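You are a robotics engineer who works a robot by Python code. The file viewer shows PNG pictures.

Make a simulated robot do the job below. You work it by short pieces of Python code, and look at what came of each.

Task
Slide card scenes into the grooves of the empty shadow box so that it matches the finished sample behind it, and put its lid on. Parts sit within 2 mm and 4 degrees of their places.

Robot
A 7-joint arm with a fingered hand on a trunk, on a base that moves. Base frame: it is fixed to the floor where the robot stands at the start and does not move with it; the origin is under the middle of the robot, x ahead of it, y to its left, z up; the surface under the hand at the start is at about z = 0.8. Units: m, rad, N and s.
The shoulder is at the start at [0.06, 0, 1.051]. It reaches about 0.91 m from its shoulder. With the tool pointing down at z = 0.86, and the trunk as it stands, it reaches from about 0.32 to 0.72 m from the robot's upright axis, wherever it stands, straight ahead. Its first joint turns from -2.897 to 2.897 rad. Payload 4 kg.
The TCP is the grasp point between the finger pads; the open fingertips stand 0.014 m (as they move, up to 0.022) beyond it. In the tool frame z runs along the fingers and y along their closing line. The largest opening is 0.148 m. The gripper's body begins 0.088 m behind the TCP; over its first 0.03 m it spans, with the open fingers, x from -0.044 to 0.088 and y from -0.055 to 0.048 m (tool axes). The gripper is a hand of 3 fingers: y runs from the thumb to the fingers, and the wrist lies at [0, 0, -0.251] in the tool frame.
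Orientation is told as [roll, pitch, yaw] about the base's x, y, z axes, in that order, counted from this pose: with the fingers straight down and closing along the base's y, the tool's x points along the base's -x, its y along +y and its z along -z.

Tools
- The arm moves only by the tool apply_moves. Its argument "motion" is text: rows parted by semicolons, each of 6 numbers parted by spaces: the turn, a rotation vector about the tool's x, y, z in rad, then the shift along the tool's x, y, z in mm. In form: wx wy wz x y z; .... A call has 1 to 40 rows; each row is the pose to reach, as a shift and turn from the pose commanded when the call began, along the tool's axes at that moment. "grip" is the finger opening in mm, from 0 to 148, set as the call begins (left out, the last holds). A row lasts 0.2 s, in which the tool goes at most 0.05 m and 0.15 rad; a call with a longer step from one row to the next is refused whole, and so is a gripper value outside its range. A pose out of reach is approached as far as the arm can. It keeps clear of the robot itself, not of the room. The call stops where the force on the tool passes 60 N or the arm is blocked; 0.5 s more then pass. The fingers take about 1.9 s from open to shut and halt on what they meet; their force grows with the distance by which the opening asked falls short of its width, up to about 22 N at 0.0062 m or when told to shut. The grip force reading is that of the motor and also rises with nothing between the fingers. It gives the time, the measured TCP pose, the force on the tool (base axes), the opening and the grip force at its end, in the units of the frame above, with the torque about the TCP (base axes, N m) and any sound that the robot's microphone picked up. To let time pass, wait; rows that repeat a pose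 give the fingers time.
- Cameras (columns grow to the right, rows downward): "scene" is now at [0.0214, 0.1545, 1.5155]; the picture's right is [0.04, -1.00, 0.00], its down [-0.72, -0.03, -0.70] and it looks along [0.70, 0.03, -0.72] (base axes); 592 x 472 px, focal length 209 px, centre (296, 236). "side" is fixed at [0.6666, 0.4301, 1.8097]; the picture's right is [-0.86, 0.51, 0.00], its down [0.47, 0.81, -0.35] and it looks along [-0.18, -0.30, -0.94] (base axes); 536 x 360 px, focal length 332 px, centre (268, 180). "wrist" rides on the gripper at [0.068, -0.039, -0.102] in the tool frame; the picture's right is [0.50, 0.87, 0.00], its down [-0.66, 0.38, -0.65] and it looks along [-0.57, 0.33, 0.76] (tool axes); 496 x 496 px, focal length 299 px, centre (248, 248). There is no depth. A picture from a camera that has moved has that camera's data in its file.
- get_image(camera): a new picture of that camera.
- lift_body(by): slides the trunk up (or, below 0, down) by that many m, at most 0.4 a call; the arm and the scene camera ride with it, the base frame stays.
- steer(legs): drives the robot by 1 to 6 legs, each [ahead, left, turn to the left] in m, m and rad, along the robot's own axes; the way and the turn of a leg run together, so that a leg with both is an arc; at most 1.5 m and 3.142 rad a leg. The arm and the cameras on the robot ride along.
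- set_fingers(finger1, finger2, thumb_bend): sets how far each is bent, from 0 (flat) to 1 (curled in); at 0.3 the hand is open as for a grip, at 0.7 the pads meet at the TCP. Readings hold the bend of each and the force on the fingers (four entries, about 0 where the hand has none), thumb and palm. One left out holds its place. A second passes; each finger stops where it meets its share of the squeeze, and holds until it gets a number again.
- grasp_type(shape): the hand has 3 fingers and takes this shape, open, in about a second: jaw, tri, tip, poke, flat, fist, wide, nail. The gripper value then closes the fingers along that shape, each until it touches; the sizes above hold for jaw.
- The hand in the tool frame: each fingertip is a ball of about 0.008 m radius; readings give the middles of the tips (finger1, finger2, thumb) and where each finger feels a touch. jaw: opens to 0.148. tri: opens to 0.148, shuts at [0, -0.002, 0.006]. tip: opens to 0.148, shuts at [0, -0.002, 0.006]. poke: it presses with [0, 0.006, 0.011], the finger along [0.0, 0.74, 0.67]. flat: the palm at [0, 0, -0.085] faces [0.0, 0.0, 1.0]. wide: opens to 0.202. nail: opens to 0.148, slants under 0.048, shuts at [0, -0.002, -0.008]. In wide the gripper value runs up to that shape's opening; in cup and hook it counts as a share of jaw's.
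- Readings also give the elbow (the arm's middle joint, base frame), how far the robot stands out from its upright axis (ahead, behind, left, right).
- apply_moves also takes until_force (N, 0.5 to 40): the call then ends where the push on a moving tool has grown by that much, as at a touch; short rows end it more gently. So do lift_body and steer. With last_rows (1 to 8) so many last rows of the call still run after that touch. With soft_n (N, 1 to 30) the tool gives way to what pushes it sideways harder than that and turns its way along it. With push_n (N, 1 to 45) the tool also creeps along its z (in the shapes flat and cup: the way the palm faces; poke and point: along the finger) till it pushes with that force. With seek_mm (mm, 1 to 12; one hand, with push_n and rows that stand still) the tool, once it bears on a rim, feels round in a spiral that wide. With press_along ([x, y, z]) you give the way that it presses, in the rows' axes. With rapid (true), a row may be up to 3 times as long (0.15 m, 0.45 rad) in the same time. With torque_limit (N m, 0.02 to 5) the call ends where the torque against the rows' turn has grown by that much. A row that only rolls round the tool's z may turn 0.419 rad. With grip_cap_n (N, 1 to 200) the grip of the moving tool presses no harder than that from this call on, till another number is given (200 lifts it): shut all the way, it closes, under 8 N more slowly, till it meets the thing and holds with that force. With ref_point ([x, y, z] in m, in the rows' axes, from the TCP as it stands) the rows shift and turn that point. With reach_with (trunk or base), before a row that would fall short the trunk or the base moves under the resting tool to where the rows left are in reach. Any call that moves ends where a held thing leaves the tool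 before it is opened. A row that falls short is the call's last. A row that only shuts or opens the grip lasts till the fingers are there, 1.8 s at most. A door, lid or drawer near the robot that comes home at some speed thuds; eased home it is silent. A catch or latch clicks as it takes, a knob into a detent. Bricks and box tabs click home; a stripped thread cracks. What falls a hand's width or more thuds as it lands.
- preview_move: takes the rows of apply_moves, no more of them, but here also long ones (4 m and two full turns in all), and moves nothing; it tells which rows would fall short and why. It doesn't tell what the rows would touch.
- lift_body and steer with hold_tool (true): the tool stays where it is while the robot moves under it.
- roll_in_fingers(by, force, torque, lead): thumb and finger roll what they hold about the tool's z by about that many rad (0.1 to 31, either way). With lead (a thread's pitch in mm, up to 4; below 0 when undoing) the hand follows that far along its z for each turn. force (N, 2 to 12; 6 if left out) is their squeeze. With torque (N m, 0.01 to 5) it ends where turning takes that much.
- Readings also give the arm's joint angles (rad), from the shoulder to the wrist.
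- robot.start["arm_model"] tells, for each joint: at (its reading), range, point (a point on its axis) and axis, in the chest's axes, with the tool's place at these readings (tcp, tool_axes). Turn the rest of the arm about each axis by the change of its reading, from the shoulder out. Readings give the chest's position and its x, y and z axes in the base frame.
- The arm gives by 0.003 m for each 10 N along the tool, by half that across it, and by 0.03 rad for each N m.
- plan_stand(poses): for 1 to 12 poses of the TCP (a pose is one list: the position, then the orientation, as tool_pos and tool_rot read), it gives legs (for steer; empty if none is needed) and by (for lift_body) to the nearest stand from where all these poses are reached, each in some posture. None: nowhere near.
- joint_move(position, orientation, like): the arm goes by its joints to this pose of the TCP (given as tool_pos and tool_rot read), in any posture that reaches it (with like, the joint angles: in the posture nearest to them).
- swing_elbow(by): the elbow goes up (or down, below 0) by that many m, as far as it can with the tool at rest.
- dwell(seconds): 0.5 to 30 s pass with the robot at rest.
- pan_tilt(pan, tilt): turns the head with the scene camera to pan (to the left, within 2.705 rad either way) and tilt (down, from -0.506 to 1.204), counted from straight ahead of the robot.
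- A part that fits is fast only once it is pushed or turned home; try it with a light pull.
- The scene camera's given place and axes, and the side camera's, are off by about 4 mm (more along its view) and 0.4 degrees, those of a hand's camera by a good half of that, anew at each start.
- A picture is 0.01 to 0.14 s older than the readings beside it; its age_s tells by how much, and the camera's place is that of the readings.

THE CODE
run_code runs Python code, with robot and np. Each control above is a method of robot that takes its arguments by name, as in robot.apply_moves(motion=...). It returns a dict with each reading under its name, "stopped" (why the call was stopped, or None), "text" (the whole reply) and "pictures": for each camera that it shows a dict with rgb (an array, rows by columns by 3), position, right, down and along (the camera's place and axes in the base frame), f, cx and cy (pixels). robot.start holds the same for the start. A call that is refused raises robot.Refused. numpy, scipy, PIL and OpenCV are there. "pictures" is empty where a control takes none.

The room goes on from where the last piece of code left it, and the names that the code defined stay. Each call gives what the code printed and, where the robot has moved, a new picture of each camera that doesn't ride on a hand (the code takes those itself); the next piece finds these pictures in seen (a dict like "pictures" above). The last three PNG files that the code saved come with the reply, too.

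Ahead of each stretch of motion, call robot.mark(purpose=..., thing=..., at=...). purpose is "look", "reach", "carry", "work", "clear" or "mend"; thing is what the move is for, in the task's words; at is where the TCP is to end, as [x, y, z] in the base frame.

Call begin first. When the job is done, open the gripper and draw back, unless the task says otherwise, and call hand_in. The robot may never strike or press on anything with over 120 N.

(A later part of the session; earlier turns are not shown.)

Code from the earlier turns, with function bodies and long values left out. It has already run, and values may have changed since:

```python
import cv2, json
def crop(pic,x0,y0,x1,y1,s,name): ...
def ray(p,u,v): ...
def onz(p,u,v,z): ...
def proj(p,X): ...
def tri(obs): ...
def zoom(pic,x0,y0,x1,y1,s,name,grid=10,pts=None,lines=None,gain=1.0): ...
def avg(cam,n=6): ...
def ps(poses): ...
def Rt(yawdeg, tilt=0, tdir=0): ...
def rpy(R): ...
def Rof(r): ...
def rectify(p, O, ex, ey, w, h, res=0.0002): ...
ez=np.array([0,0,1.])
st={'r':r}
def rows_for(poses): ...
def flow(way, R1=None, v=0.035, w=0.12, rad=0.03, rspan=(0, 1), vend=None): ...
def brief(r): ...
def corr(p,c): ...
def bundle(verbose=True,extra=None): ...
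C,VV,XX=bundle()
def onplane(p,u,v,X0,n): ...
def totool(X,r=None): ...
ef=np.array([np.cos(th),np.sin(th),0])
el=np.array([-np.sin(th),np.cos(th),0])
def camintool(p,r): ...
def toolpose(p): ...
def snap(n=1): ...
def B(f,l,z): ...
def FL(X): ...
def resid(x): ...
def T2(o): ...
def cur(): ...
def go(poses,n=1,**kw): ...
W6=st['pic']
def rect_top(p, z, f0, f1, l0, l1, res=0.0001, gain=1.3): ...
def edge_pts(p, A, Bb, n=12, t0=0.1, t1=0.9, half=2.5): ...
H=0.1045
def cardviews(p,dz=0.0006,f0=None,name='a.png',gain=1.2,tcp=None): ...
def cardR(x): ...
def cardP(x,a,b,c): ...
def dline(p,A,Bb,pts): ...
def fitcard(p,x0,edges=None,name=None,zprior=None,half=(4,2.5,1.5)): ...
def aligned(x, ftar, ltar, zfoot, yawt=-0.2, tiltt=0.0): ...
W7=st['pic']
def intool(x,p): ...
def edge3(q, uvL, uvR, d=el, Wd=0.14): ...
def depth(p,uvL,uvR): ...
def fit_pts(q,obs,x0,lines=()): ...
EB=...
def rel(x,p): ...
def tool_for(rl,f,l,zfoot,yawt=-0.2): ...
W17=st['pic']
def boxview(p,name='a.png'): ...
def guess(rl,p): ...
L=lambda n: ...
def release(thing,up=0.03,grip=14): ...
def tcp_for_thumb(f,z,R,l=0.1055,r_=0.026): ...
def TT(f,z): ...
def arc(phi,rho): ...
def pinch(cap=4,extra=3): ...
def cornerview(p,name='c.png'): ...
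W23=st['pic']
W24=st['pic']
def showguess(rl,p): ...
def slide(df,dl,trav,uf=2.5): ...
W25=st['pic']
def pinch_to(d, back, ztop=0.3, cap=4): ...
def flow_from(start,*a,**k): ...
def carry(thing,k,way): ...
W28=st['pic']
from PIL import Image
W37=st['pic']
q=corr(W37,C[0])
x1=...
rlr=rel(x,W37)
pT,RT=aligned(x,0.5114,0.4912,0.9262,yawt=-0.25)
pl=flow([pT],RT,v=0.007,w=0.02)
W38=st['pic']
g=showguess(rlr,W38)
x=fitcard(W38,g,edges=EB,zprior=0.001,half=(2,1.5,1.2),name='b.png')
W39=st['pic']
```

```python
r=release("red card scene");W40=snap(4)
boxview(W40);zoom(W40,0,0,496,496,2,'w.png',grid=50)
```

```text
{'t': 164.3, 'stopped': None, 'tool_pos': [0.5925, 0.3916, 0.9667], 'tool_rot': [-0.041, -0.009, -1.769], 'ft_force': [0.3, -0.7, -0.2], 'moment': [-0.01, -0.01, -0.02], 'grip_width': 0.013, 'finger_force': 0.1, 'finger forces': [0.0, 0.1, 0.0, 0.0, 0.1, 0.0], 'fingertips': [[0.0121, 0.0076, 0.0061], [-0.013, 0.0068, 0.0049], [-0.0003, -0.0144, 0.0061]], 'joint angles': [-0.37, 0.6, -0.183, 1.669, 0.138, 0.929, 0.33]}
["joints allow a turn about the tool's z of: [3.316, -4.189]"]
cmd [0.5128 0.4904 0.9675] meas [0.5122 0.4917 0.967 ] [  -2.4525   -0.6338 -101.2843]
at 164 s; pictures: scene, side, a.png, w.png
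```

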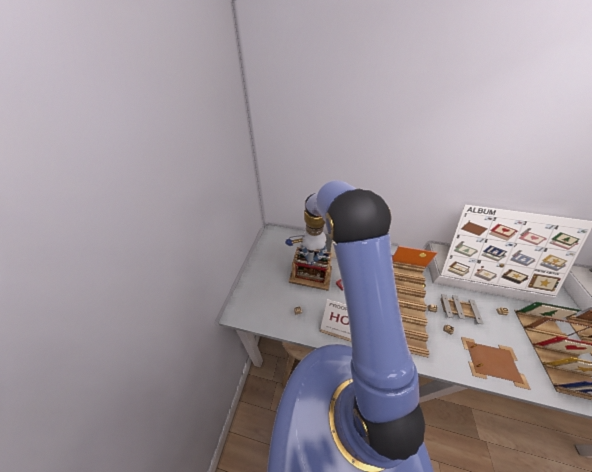

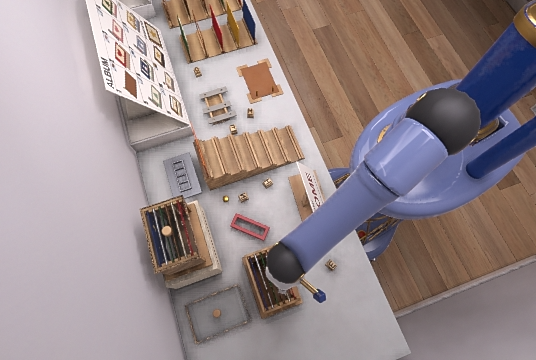

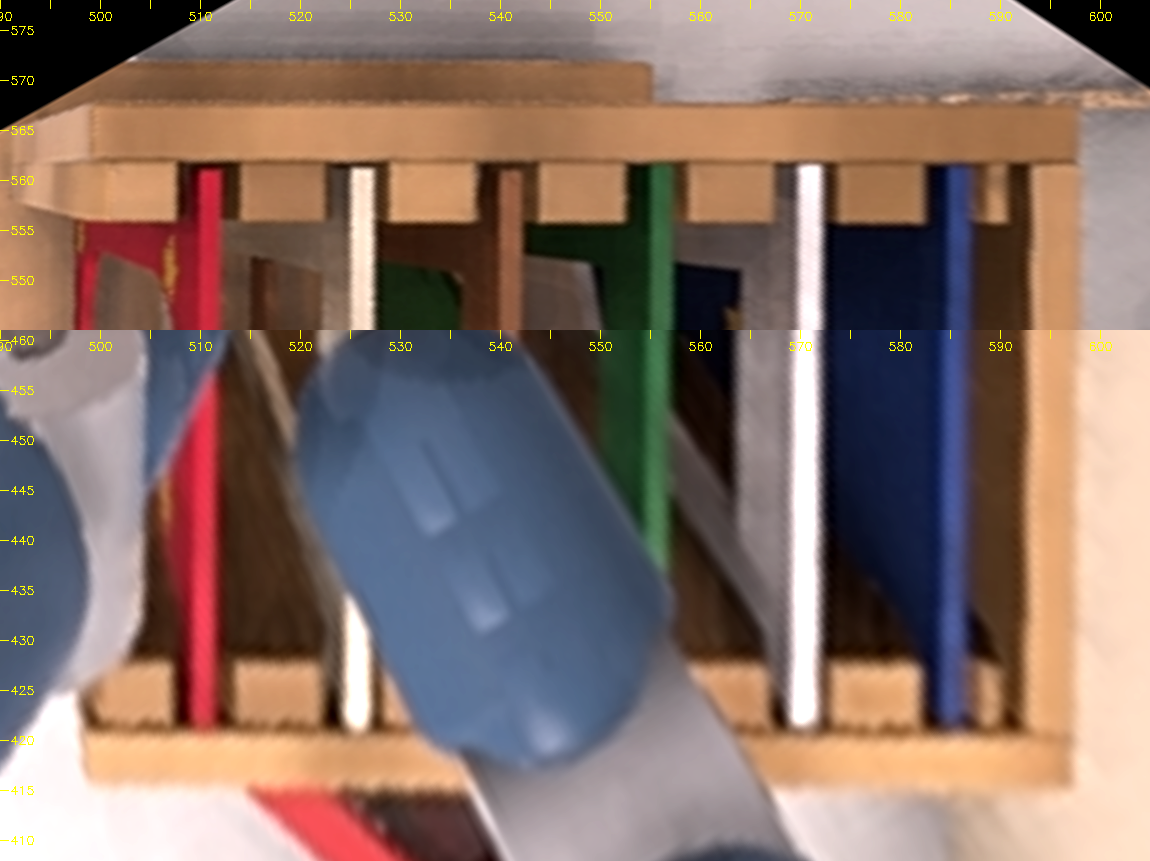

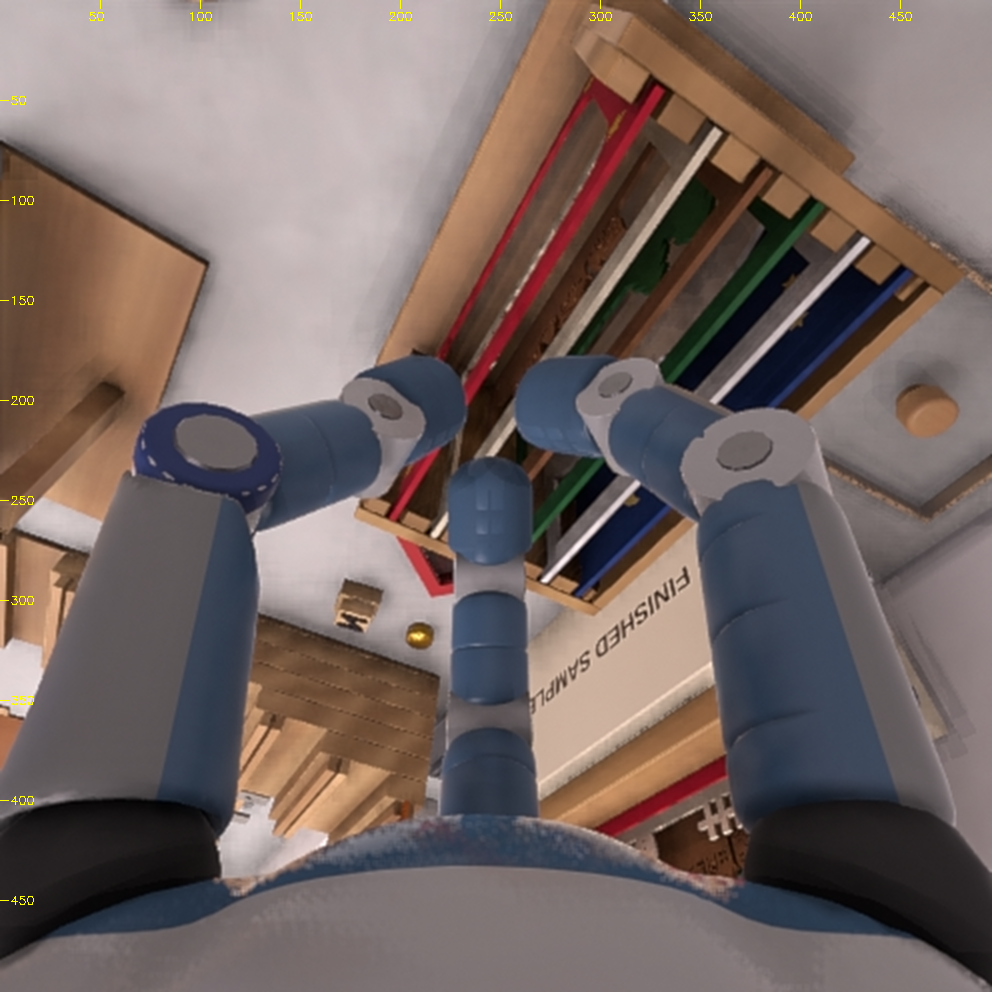

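```python
names=[n for n in globals() if n[0]=='W' and n[1:].isdigit()]
K=np.array([0.801,0.384,0.826])
for n in sorted(names,key=lambda s:int(s[1:])):
    p=globals()[n]
    try:
        q=corr(p,C[0]);uv=proj(q,K);print(n,np.round(uv),np.round(FL(q['position']),3),round(float(np.linalg.norm(K-q['position'])),3))
    except Exception as e:print(n,e)
zoom(W37,330,70,496,230,6,'b.png',grid=10)
zoom(W40,400,120,496,280,7,'d.png',grid=10)
```

```text
W0 [330. 374.] [ 0.281 -0.136  1.2  ] 0.874
W1 [330. 374.] [ 0.28  -0.136  1.2  ] 0.874
W2 [252. 331.] [0.295 0.149 1.201] 0.678
W3 [1233. -817.] [0.527 0.169 1.146] 0.514
W4 [1015. -623.] [0.536 0.189 1.161] 0.507
W5 [1530. -855.] [0.483 0.17  1.106] 0.508
W6 [375. 137.] [0.534 0.559 1.153] 0.377
W7 [381. 150.] [0.534 0.559 1.128] 0.356
W8 [426. 202.] [0.534 0.559 1.027] 0.275
W9 [402. 176.] [0.534 0.56  1.071] 0.309
W10 [1177. -971.] [0.443 0.173 1.056] 0.501
W11 [1165. -994.] [0.449 0.174 1.06 ] 0.499
W12 [1547. -852.] [0.482 0.171 1.104] 0.507
W13 [ 1815. -1043.] [0.472 0.171 1.071] 0.494
W14 [1350. -781.] [0.457 0.162 1.077] 0.511
W15 [1401. -798.] [0.468 0.163 1.084] 0.508
W16 [1275. -654.] [0.45  0.164 1.095] 0.522
W17 [390. 154.] [0.505 0.555 1.149] 0.388
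W18 [398. 161.] [0.505 0.554 1.134] 0.376
W19 [1270. -937.] [0.428 0.174 1.03 ] 0.497
W20 [ 1487. -1534.] [0.486 0.171 1.046] 0.475
W21 [ 1493. -1543.] [0.486 0.171 1.046] 0.475
W22 [1341. -869.] [0.521 0.172 1.128] 0.503
W23 [375. 139.] [0.552 0.558 1.142] 0.359
W24 [383. 142.] [0.555 0.559 1.127] 0.345
W25 [400. 161.] [0.556 0.559 1.08 ] 0.304
W26 [2253. -432.] [0.283 0.168 1.011] 0.591
W27 [2249. -443.] [0.286 0.17  1.011] 0.588
W28 [390. 147.] [0.519 0.559 1.145] 0.379
W29 [391. 155.] [0.521 0.56  1.136] 0.369
W30 [2195. -594.] [0.34  0.171 1.027] 0.554
W31 [2223. -593.] [0.336 0.169 1.026] 0.558
W32 [1957. -522.] [0.336 0.168 1.043] 0.565
W33 [419. 158.] [0.492 0.561 1.144] 0.393
W34 [424. 164.] [0.494 0.561 1.13 ] 0.38
W35 [2175. -782.] [0.386 0.168 1.041] 0.531
W36 [2094. -727.] [0.384 0.17  1.042] 0.532
W37 [414. 167.] [0.475 0.56  1.145] 0.403
W38 [435. 174.] [0.48  0.56  1.135] 0.392
W39 [481. 225.] [0.481 0.561 1.04 ] 0.322
W40 [463. 207.] [0.48  0.561 1.07 ] 0.344
at 164 s; pictures: b.png, d.png
```

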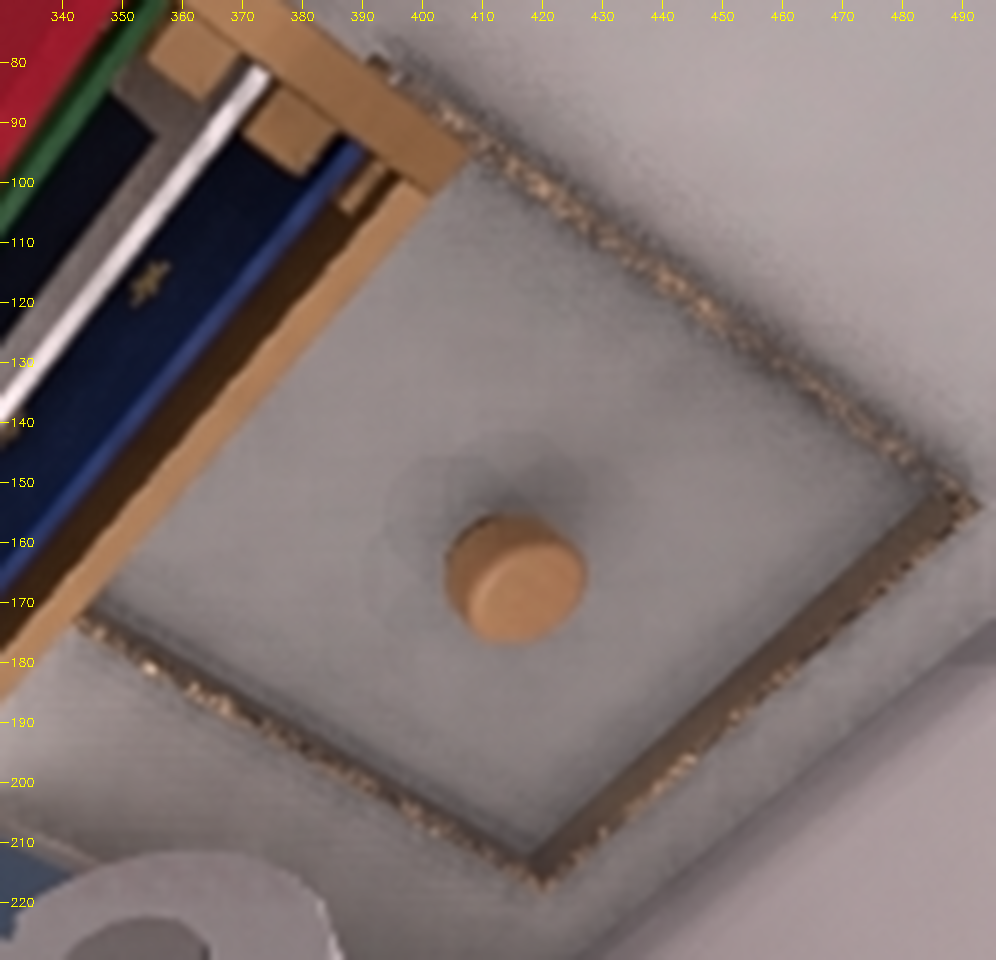

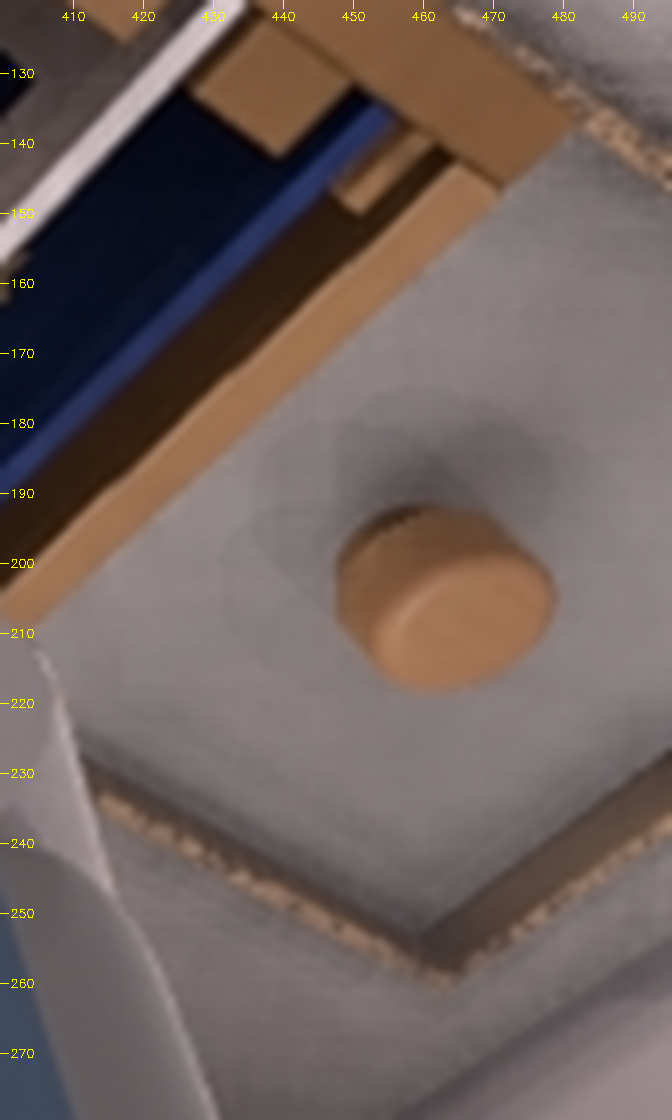

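```python
def rt(p,z,f0,f1,l0,l1,res=0.0004,gain=1.4,step=0.01):
    im=rectify(p,B(f0,l1,z),ef,-el,f1-f0,l1-l0,res);im=np.ascontiguousarray(np.clip(im*gain,0,255).astype(np.uint8))
    for f in np.arange(np.ceil(f0/step)*step,f1,step):
        a=int(round((f-f0)/res));cv2.line(im,(a,0),(a,8),(255,255,0),1)
        if round(f/step)%2==0:cv2.putText(im,'%d'%round(f*1000),(a-12,20),0,0.4,(255,255,0),1)
    for l in np.arange(np.ceil(l0/step)*step,l1,step):
        a=int(round((l1-l)/res));cv2.line(im,(0,a),(8,a),(255,255,0),1)
        if round(l/step)%2==0:cv2.putText(im,'%d'%round(l*1000),(10,a+4),0,0.4,(255,255,0),1)
    return im
ims=[rt(corr(p,C[0]),0.808,0.61,0.83,0.44,0.61) for p in (W25,W23,W6,W37)]
Image.fromarray(np.vstack([np.hstack(ims[:2]),np.hstack(ims[2:])])).save('a.png')
Dn=avg('side',8);Sn=avg('scene',8)
ims=[rt(corr(Dn,C[2]),0.808,0.61,0.83,0.44,0.61),rt(corr(Sn,C[1]),0.808,0.61,0.83,0.44,0.61)]
Image.fromarray(np.hstack(ims)).save('b.png')
zoom(W25,320,50,496,240,6,'d.png',grid=10,gain=1.3)
```

```text
side noise 1.1169901585470285
scene noise 1.0819543272605883
at 164 s; pictures: a.png, b.png, d.png
```

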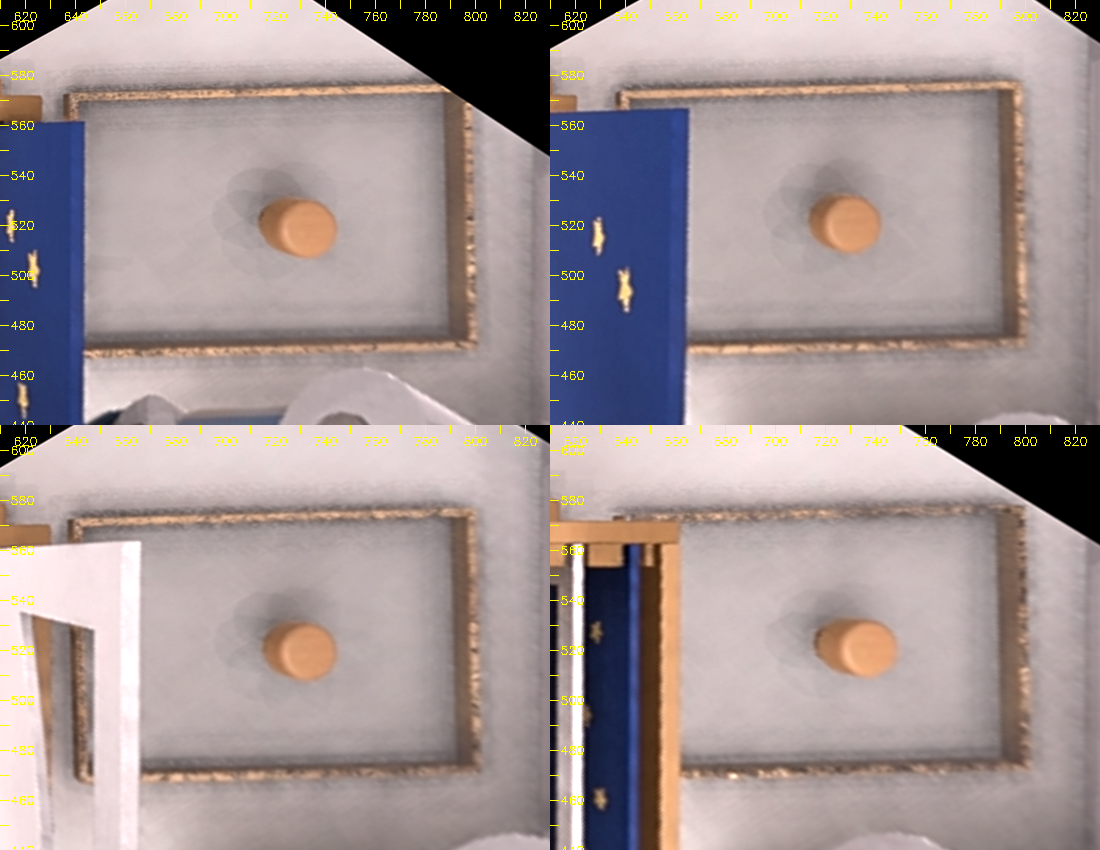

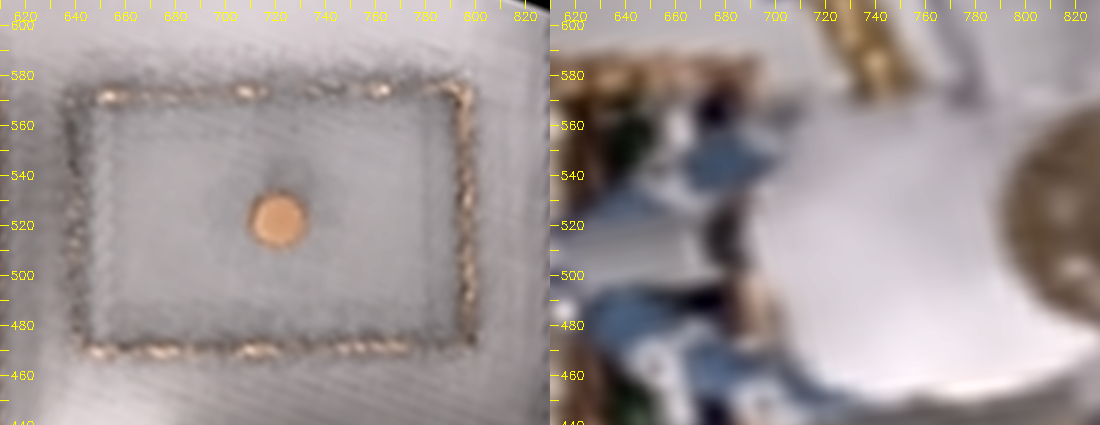

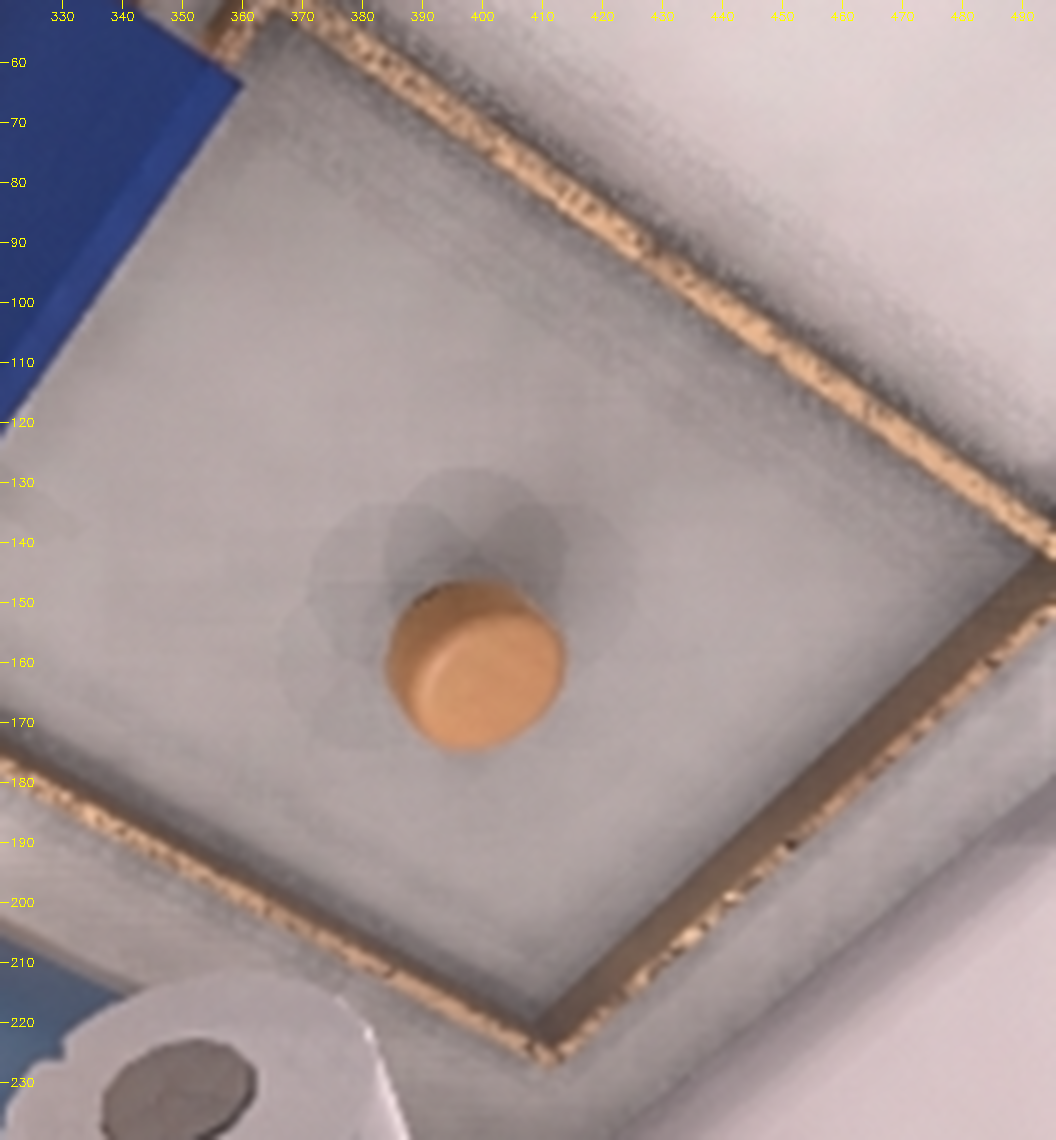

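```python
KN=B(0.7185,0.522,0.828)
print(st['r']['text'])
for tilt in (0,4,6,8,10,12,15):
    R=Rt(-100.4,tilt,9)
    t=robot.preview_move(motion=rows_for([(KN+0.12*ez-0.03*ef,R),(KN,R)]))['text']
    print(tilt,t[:420].replace('\n',' | '))
    try: print('   ',robot.plan_stand(poses=[list(map(float,np.r_[KN,rpy(R)]))])['text'][:200].replace('\n',' | '))
    except Exception as e: print(e)
```

```text
t: 164.3
tool_pos: [0.5925, 0.3916, 0.9667]
tool_rot: [-0.041, -0.009, -1.769]
ft_force: [0.3, -0.7, -0.2]
moment: [-0.01, -0.01, -0.02]
grip_width: 0.013
finger_force: 0.1
shape: jaw
bend: [0.66, 0.67, 0.67]
finger forces: [0.0, 0.1, 0.0, 0.0, 0.1, 0.0]
fingertips: [[0.0121, 0.0076, 0.0061], [-0.013, 0.0068, 0.0049], [-0.0003, -0.0144, 0.0061]]
joint angles: [-0.37, 0.6, -0.183, 1.669, 0.138, 0.929, 0.33]
elbow: [0.331, 0.3493, 1.3959]
joints allow a turn about the tool's z of: [3.316, -4.189]
trunk travel left (down, up): [-0.573, 0.017]
robot x, y, heading: [0.0705, 0.2753, 0.003]
stands out: [0.585, 0.322, 0.332, 0.303]
chest position: [0.067, 0.2761, 1.1363]
chest axes: [[1.0, -0.0001, 0.0002], [0.0001, 1.0, 0.0], [-0.0002, 0.0, 1.0]]
head pan, tilt: [0.044, 0.801]
0 would fall short: row 2 (row 2: the arm is stretched; short by 0.078 m and 0.0 rad; no clear posture reaches the last pose from here; it does with the base 0.1 m ahead and 0.0 to the left; it does with the tool turned by [0.297, -0.436, 0.0] rad about the base axes; with reach_with the robot looks for a place from which the rows are in reach) | fingertips at the last pose, as now bent (base frame): [[0.811, 0.395, 0.82
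    legs: None | by: None
4 would fall short: row 2 (row 2: the arm is stretched; short by 0.009 m and 0.0 rad; the last pose is in reach with the trunk moved by -0.05 m; with reach_with the robot looks for a place from which the rows are in reach) | fingertips at the last pose, as now bent (base frame): [[0.811, 0.395, 0.822], [0.806, 0.371, 0.823], [0.787, 0.387, 0.82]]
    legs: None | by: None
6 every row is in reach | fingertips at the last pose, as now bent (base frame): [[0.812, 0.395, 0.823], [0.806, 0.371, 0.823], [0.787, 0.387, 0.82]]
    legs: None | by: None
8 every row is in reach | fingertips at the last pose, as now bent (base frame): [[0.812, 0.395, 0.823], [0.806, 0.371, 0.823], [0.787, 0.387, 0.82]]
    legs: None | by: None
10 every row is in reach | fingertips at the last pose, as now bent (base frame): [[0.812, 0.395, 0.824], [0.806, 0.371, 0.823], [0.787, 0.387, 0.819]]
    legs: None | by: None
12 every row is in reach | fingertips at the last pose, as now bent (base frame): [[0.812, 0.395, 0.824], [0.806, 0.371, 0.823], [0.788, 0.387, 0.819]]
    legs: [[0.0, 0.075, 0.0]] | by: 0.0
15 every row is in reach | fingertips at the last pose, as now bent (base frame): [[0.812, 0.395, 0.825], [0.807, 0.371, 0.823], [0.788, 0.388, 0.818]]
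    legs: [] | by: 0.0
at 164 s; pictures: scene, side
```

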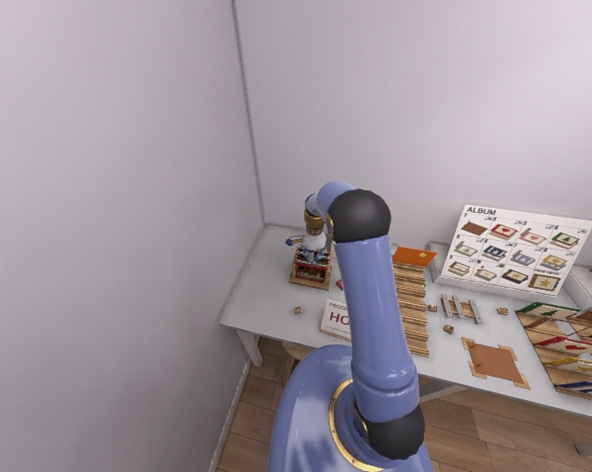

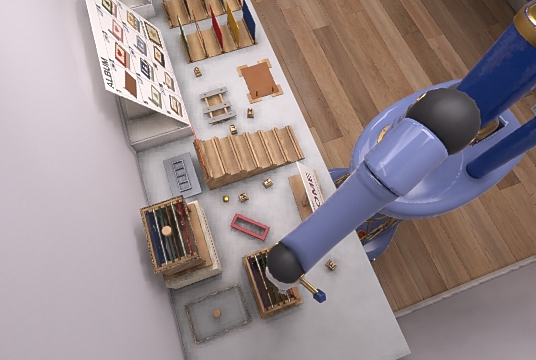

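```python
from scipy.ndimage import map_coordinates
def projN(q,X):
    d=X-q['position'];z=d@q['along'];return np.stack([q['cx']+q['f']*(d@q['right'])/z,q['cy']+q['f']*(d@q['down'])/z],-1)
def prof(q,O,u,n,t0,t1,s0=-0.012,s1=0.008,ds=0.0001):
    # mean colour profile across an edge: O origin, u along, n across
    T=np.linspace(t0,t1,80);S=np.arange(s0,s1,ds)
    X=O+T[None,:,None]*u+S[:,None,None]*n;uv=projN(q,X)
    im=np.asarray(q['rgb'],float)
    return S,np.stack([map_coordinates(im[...,c],[uv[...,1],uv[...,0]],order=3,mode='nearest').mean(1) for c in range(3)],-1)
def axes(psi):
    return np.cos(psi)*ef+np.sin(psi)*el,-np.sin(psi)*ef+np.cos(psi)*el
def plot(curves,name,W=1100,Hh=260):
    out=[]
    for title,cs in curves:
        im=np.full((Hh,W,3),255,np.uint8)
        S=cs[0][0];x=lambda s:((s-S[0])/(S[-1]-S[0])*(W-1)).astype(int)
        for m in range(int(np.ceil(S[0]*1000)),int(S[-1]*1000)+1):
            a=int(x(np.array(m/1000)));cv2.line(im,(a,0),(a,Hh),(225,225,225),1);cv2.putText(im,str(m),(a-6,Hh-4),0,0.35,(0,0,0),1)
        for (S_,y),col in zip(cs,[(255,0,0),(0,150,0),(0,0,255),(200,0,200),(0,170,170),(0,0,0),(255,140,0),(120,120,120)]):
            cv2.polylines(im,[np.stack([x(S_),(Hh-20-y).astype(int)],1).astype(np.int32)],False,col,1,cv2.LINE_AA)
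        cv2.putText(im,title,(5,14),0,0.5,(0,0,0),1);out.append(im)
    Image.fromarray(np.vstack(out)).save(name)
psi=np.radians(1.6);u,v=axes(psi);Lc=B(0.7185,0.522,0.807)
cur_=[]
for title,O,a,n,t in [('back',Lc+0.0805*u,v,u,(-0.04,0.025)),('left',Lc+0.054*v,u,v,(-0.03,0.05)),('right',Lc-0.054*v,u,-v,(-0.03,0.06)),('front',Lc-0.0805*u,v,-u,(-0.04,0.0))]:
    cs=[]
    for p in (W6,W7,W23,W24,W25,W17,W28,W37):
        S,c=prof(corr(p,C[0]),O,a,n,*t);cs.append((S,np.clip((c[:,0]-c[:,2])*3,0,230)))
    cur_.append((title,cs))
plot(cur_,'a.png')
```

```text
at 164 s; pictures: a.png
```

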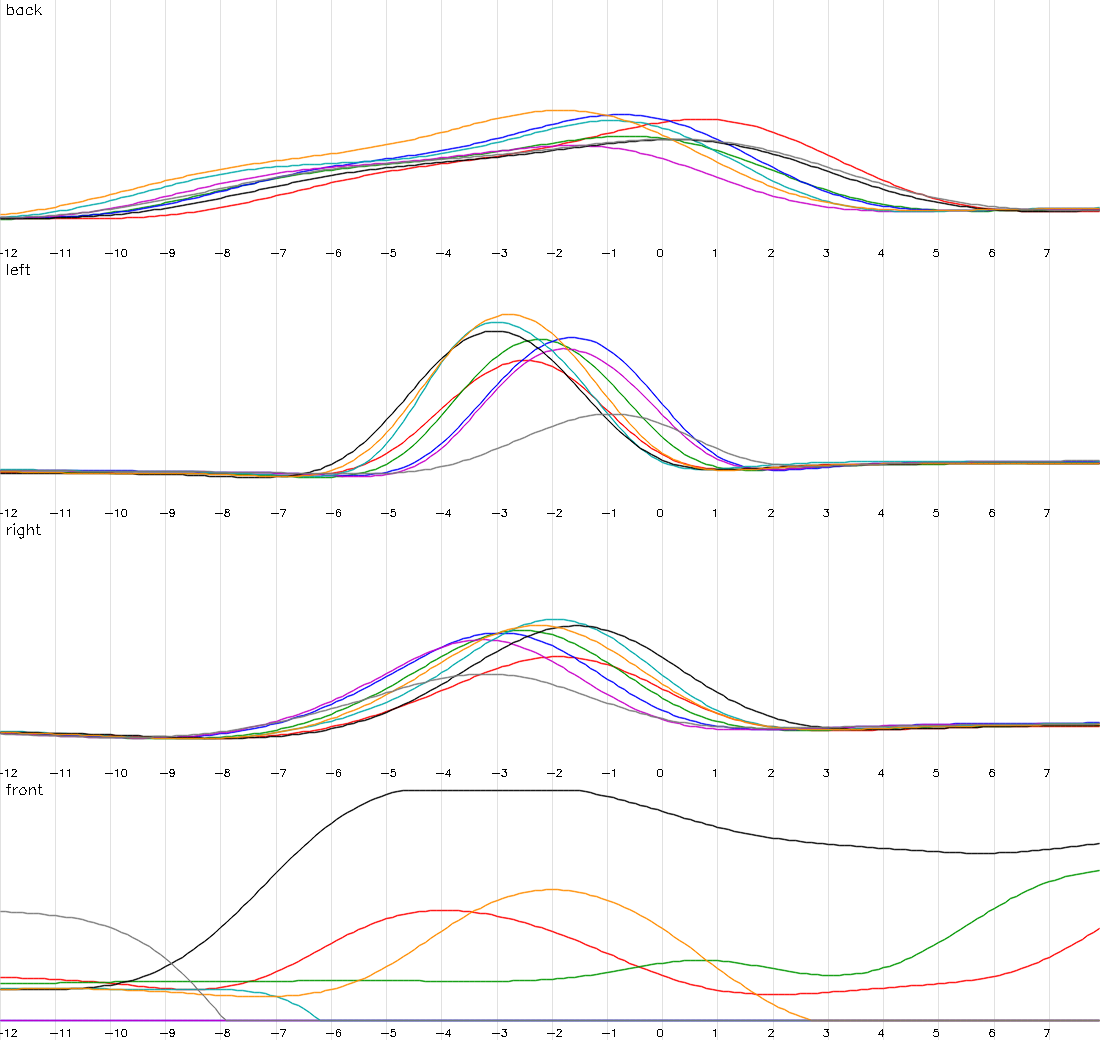

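```python
LA,LB=0.0802,0.0533
p0,R0=toolpose(W40);q=corr(W40,C[0])
ims=[]
for yaw in (-100.4,-55.4,-145.4,-190.4):
    R=Rt(yaw,8,9);P=B(0.7185,0.522,0.823)-R@np.array([0,-0.0015,0.006])
    im=np.ascontiguousarray(np.clip(W40['rgb'],0,255).astype(np.uint8))
    cs=[Lc+a*LA*u+b*LB*v for a,b in ((1,1),(1,-1),(-1,-1),(-1,1))]
    uv=[proj(q,p0+R0@(R.T@(c-P))) for c in cs]
    for i in range(4):cv2.line(im,tuple(map(int,uv[i])),tuple(map(int,uv[(i+1)%4])),(0,255,0),2)
    cv2.putText(im,str(yaw),(5,20),0,0.7,(255,255,0),2);ims.append(im)
Image.fromarray(np.vstack([np.hstack(ims[:2]),np.hstack(ims[2:])])).save('a.png')
```

```text
at 164 s; pictures: a.png
```

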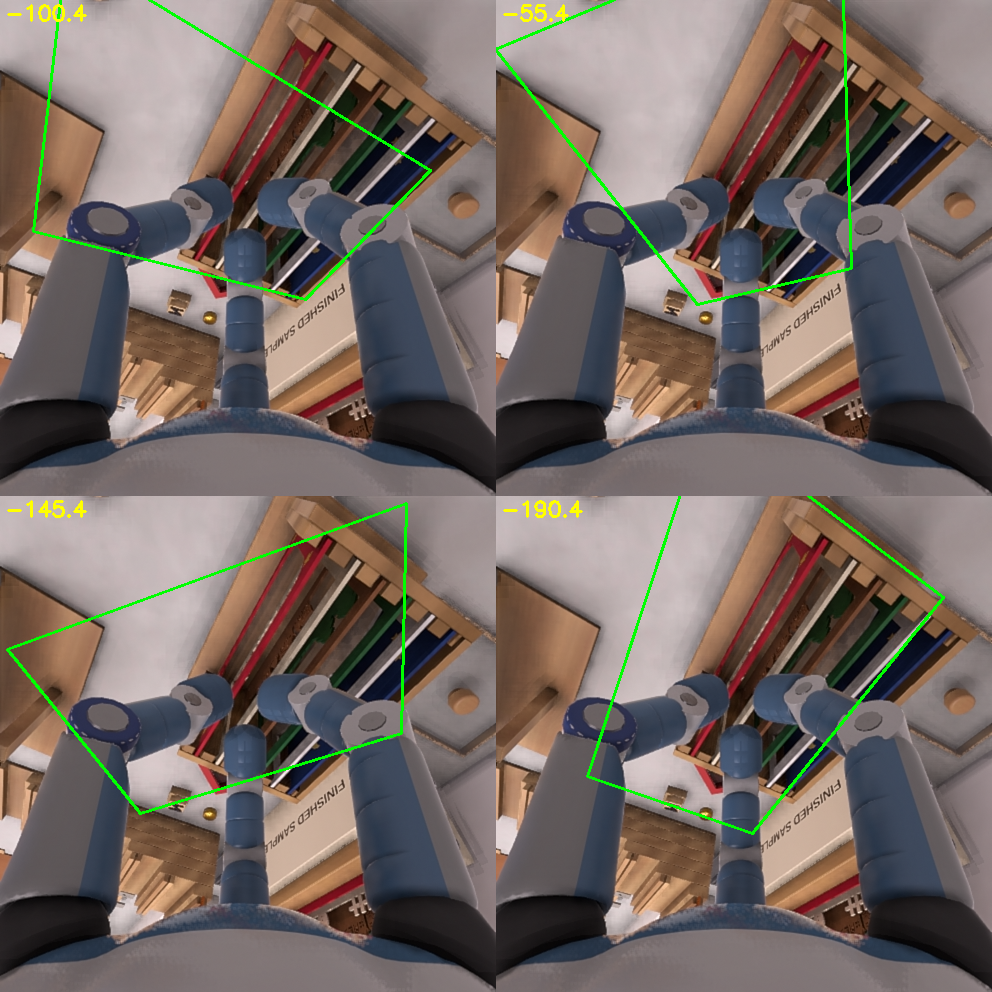

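```python
RL=Rt(-100.4,8.5,-10.4)
PG=B(0.7185,0.522,0.8235)-RL@np.array([0,0,0.006])
print(FL(PG))
robot.mark(purpose="reach",thing="lid",at=PG.tolist())
pre=PG-RL[:,2]*0.036
pl=flow([B(0.698,0.521,0.978),pre],RL,v=0.03,rad=0.05,rspan=(0.05,0.8))
print(len(pl),robot.preview_move(motion=rows_for(pl+[(PG,RL)]))['text'].split('\n')[0])
for a,_ in pl:print(np.round(FL(a),3),end=' ')
r=go(pl,grip=46,n=4);W41=st['pic']
zoom(W41,0,0,496,496,2,'w.png',grid=50)
Image.fromarray(rt(corr(W41,C[0]),0.807,0.62,0.82,0.45,0.595,res=0.0002)).save('a.png')
```

```text
[0.7176 0.522  0.8294]
12 every row is in reach
[0.522 0.492 0.968] [0.541 0.495 0.969] [0.569 0.5   0.971] [0.597 0.504 0.972] [0.625 0.509 0.974] [0.653 0.514 0.975] [0.68  0.518 0.97 ] [0.699 0.521 0.949] [0.705 0.522 0.921] [0.709 0.522 0.893] [0.711 0.522 0.874] [0.712 0.522 0.865] {'t': 167.1, 'stopped': None, 'tool_pos': [0.7948, 0.3858, 0.863], 'tool_rot': [0.149, -0.002, -1.748], 'ft_force': [0.4, 0.0, 0.4], 'moment': [0.02, 0.01, -0.01], 'grip_width': 0.0438, 'finger_force': 0.0, 'finger forces': [0.0, 0.1, 0.0, 0.1, 0.1, 0.0], 'fingertips': [[0.0265, 0.0147, 0.0065], [-0.0258, 0.0149, 0.0054], [-0.0007, -0.0306, 0.0057]], 'joint angles': [-0.243, 1.262, -0.175, 0.723, 0.127, 1.025, 0.319]}
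["joints allow a turn about the tool's z of: [2.793, -3.491]"]
cmd [0.7123 0.522  0.865 ] meas [0.7117 0.5226 0.8635] [   8.5607   -0.1858 -100.1666]
at 167 s; pictures: scene, side, w.png, a.png
```

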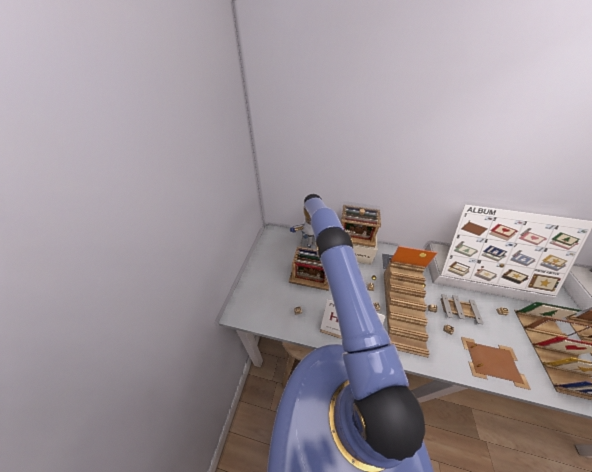

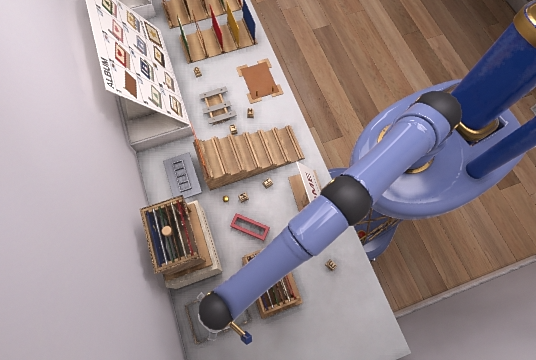

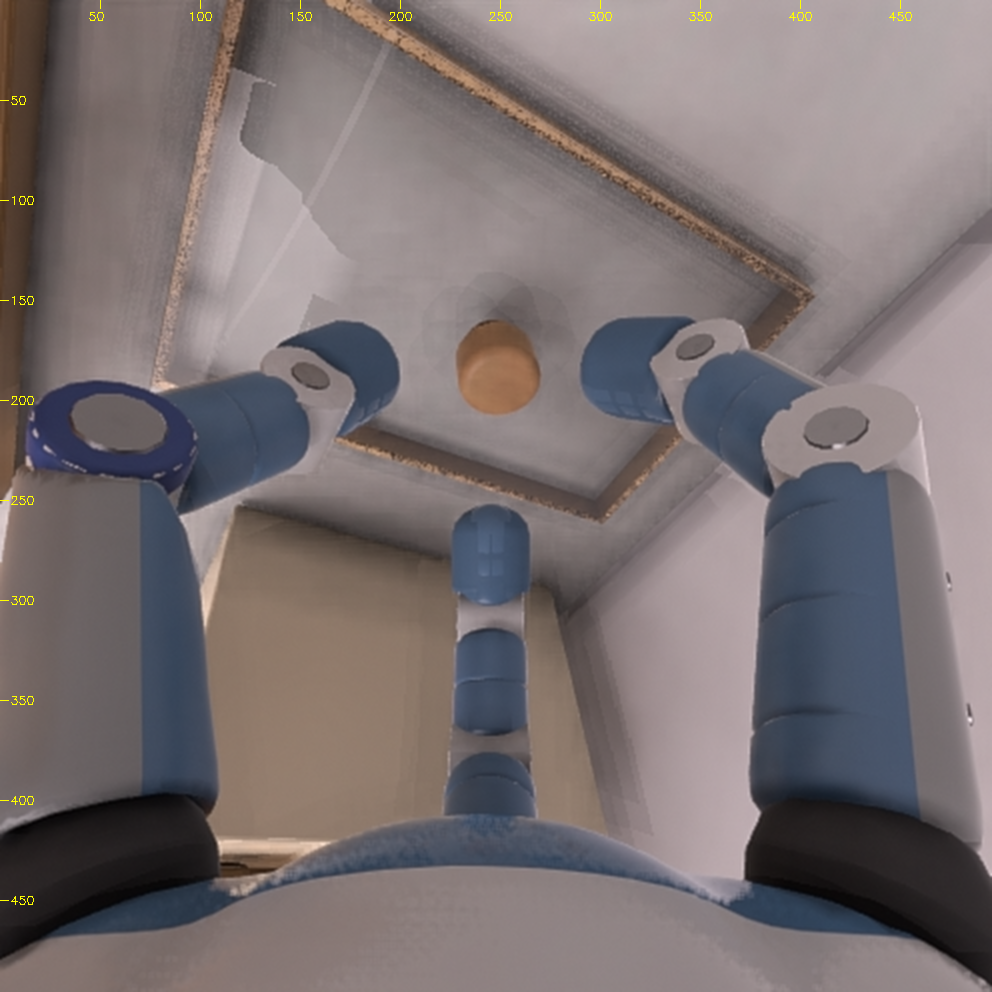

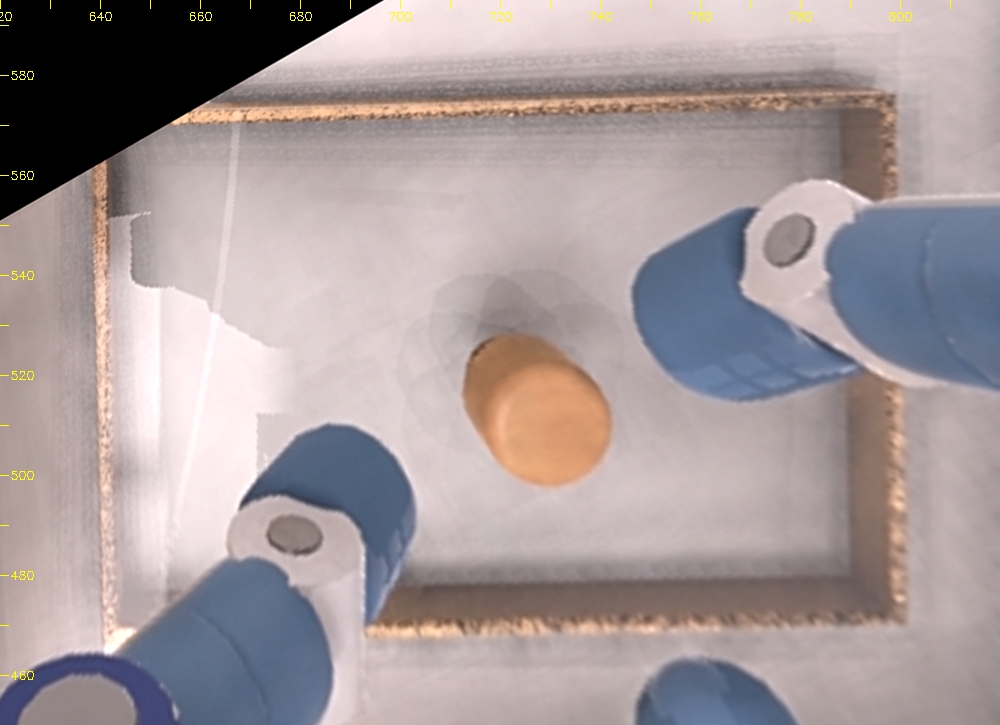

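```python
pm,Rm=toolpose(W41);print(FL(pm),FL(corr(W41,C[0])['position']))
tgt=B(0.7198,0.5216,0.8237)-Rm@np.array([0,-0.0002,0.0059])
p0,R0=cur();pT=p0+(tgt-pm);print(FL(tgt),FL(pT))
pl=flow([pT],R0,v=0.012)
print(len(pl),robot.preview_move(motion=rows_for(pl))['text'].split('\n')[0])
r=go(pl,grip=36,n=4);W42=st['pic']
zoom(W42,0,0,496,496,2,'w.png',grid=50)
Image.fromarray(rt(corr(W42,C[0]),0.807,0.62,0.82,0.45,0.595,res=0.0002)).save('a.png')
print(FL(toolpose(W42)[0]))
```

```text
[0.7112 0.5222 0.864 ] [0.6578 0.5903 0.9587]
[0.7191 0.5216 0.8296] [0.7202 0.5214 0.8306]
4 every row is in reach
{'t': 168.3, 'stopped': None, 'tool_pos': [0.8021, 0.3833, 0.8315], 'tool_rot': [0.147, -0.002, -1.748], 'ft_force': [-1.7, -1.0, 3.9], 'moment': [0.02, 0.09, -0.02], 'grip_width': 0.0346, 'finger_force': 0.1, 'finger forces': [0.0, 0.0, 0.0, 0.0, 4.3, 0.0], 'fingertips': [[0.0219, 0.0126, 0.0057], [-0.0216, 0.0133, 0.0058], [-0.0001, -0.0251, 0.0061]], 'joint angles': [-0.223, 1.377, -0.171, 0.586, 0.127, 1.047, 0.323]}
['touch: [-, -, [0.0012, -0.0272, 0.0152]]', "joints allow a turn about the tool's z of: [2.793, -3.491]"]
cmd [0.7202 0.5214 0.8306] meas [0.7196 0.5216 0.832 ] [   8.5158   -0.1967 -100.26  ]
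[0.7195 0.5214 0.8326]
at 168 s; pictures: scene, side, w.png, a.png
```

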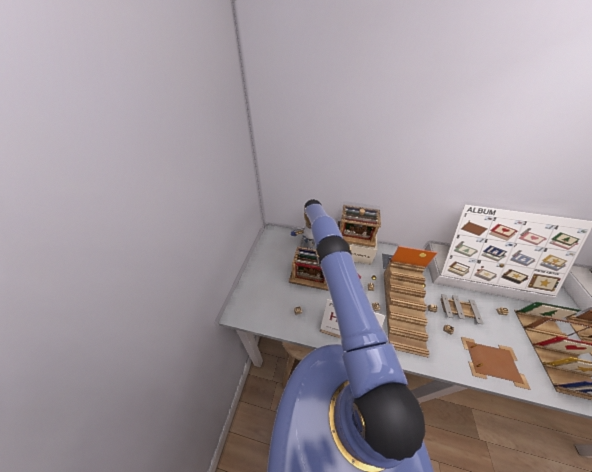

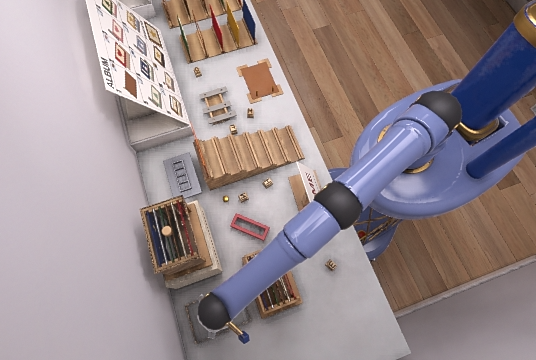

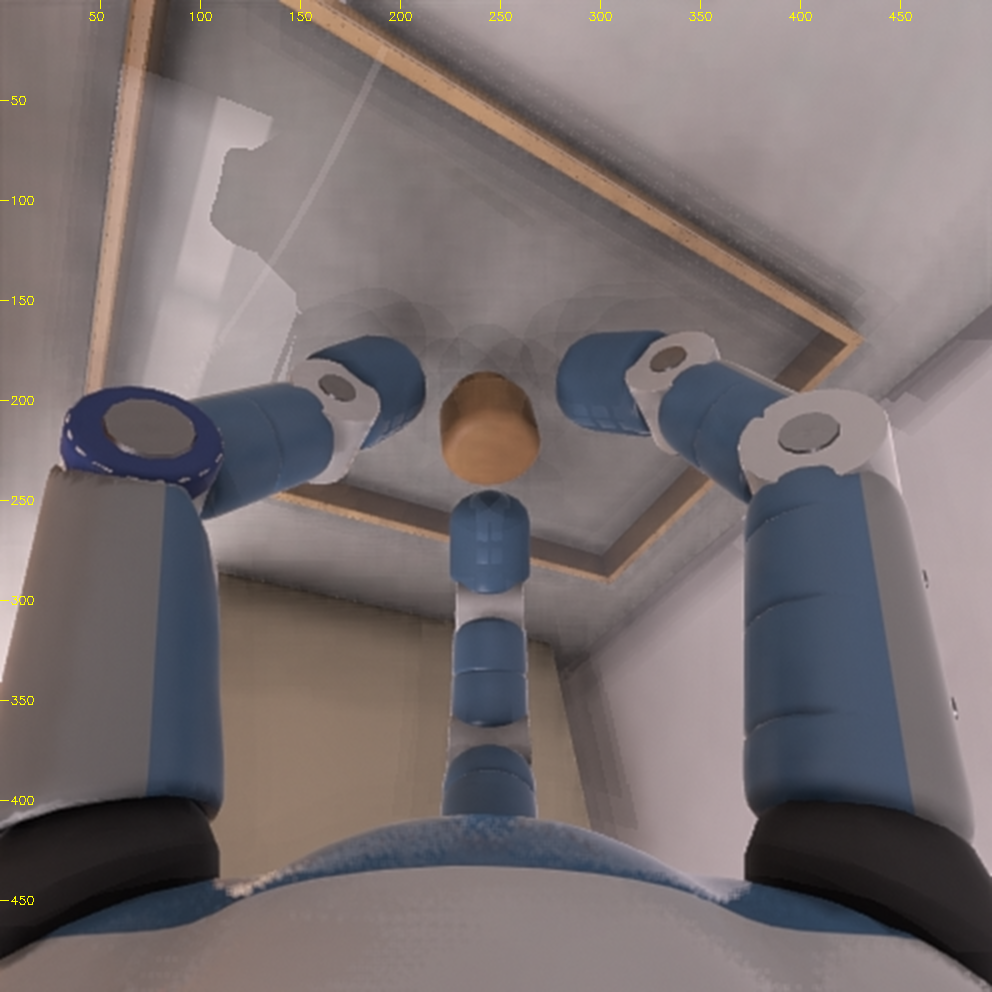

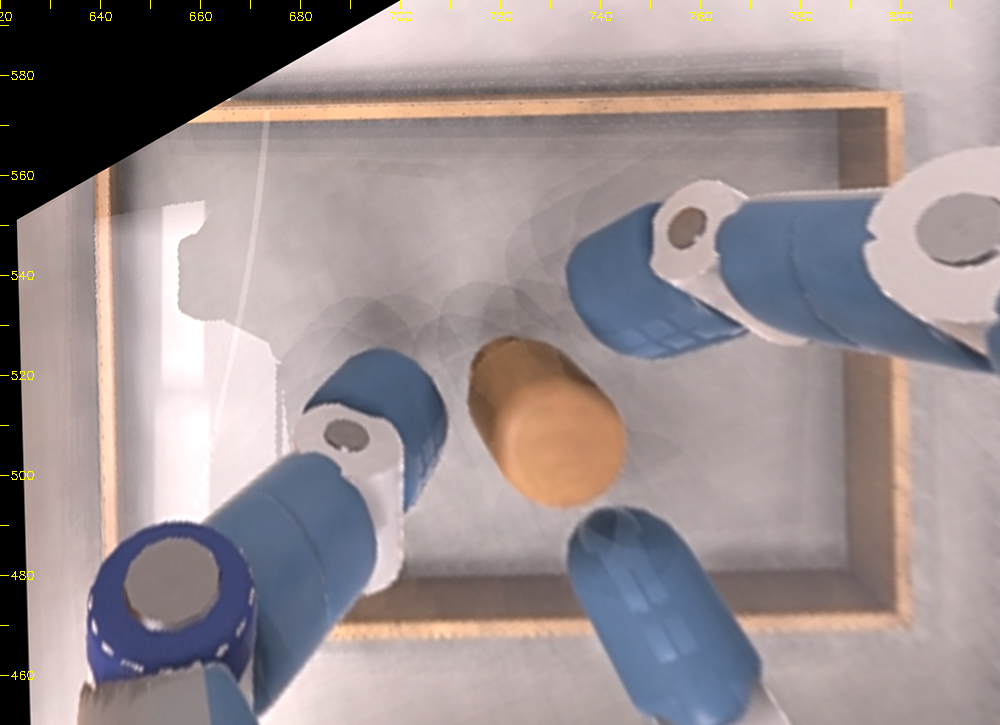

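```python
zoom(W42,195,160,295,270,9,'a.png',grid=10,gain=1.3)
zoom(W42,380,130,450,210,12,'b.png',grid=10,gain=1.4)
zoom(W42,40,0,200,110,6,'d.png',grid=10,gain=1.4)
print(C[0])
```

```text
[ 0.0008 -0.0001  0.0007 -0.0031  0.0038  0.0011]
at 168 s; pictures: a.png, b.png, d.png
```

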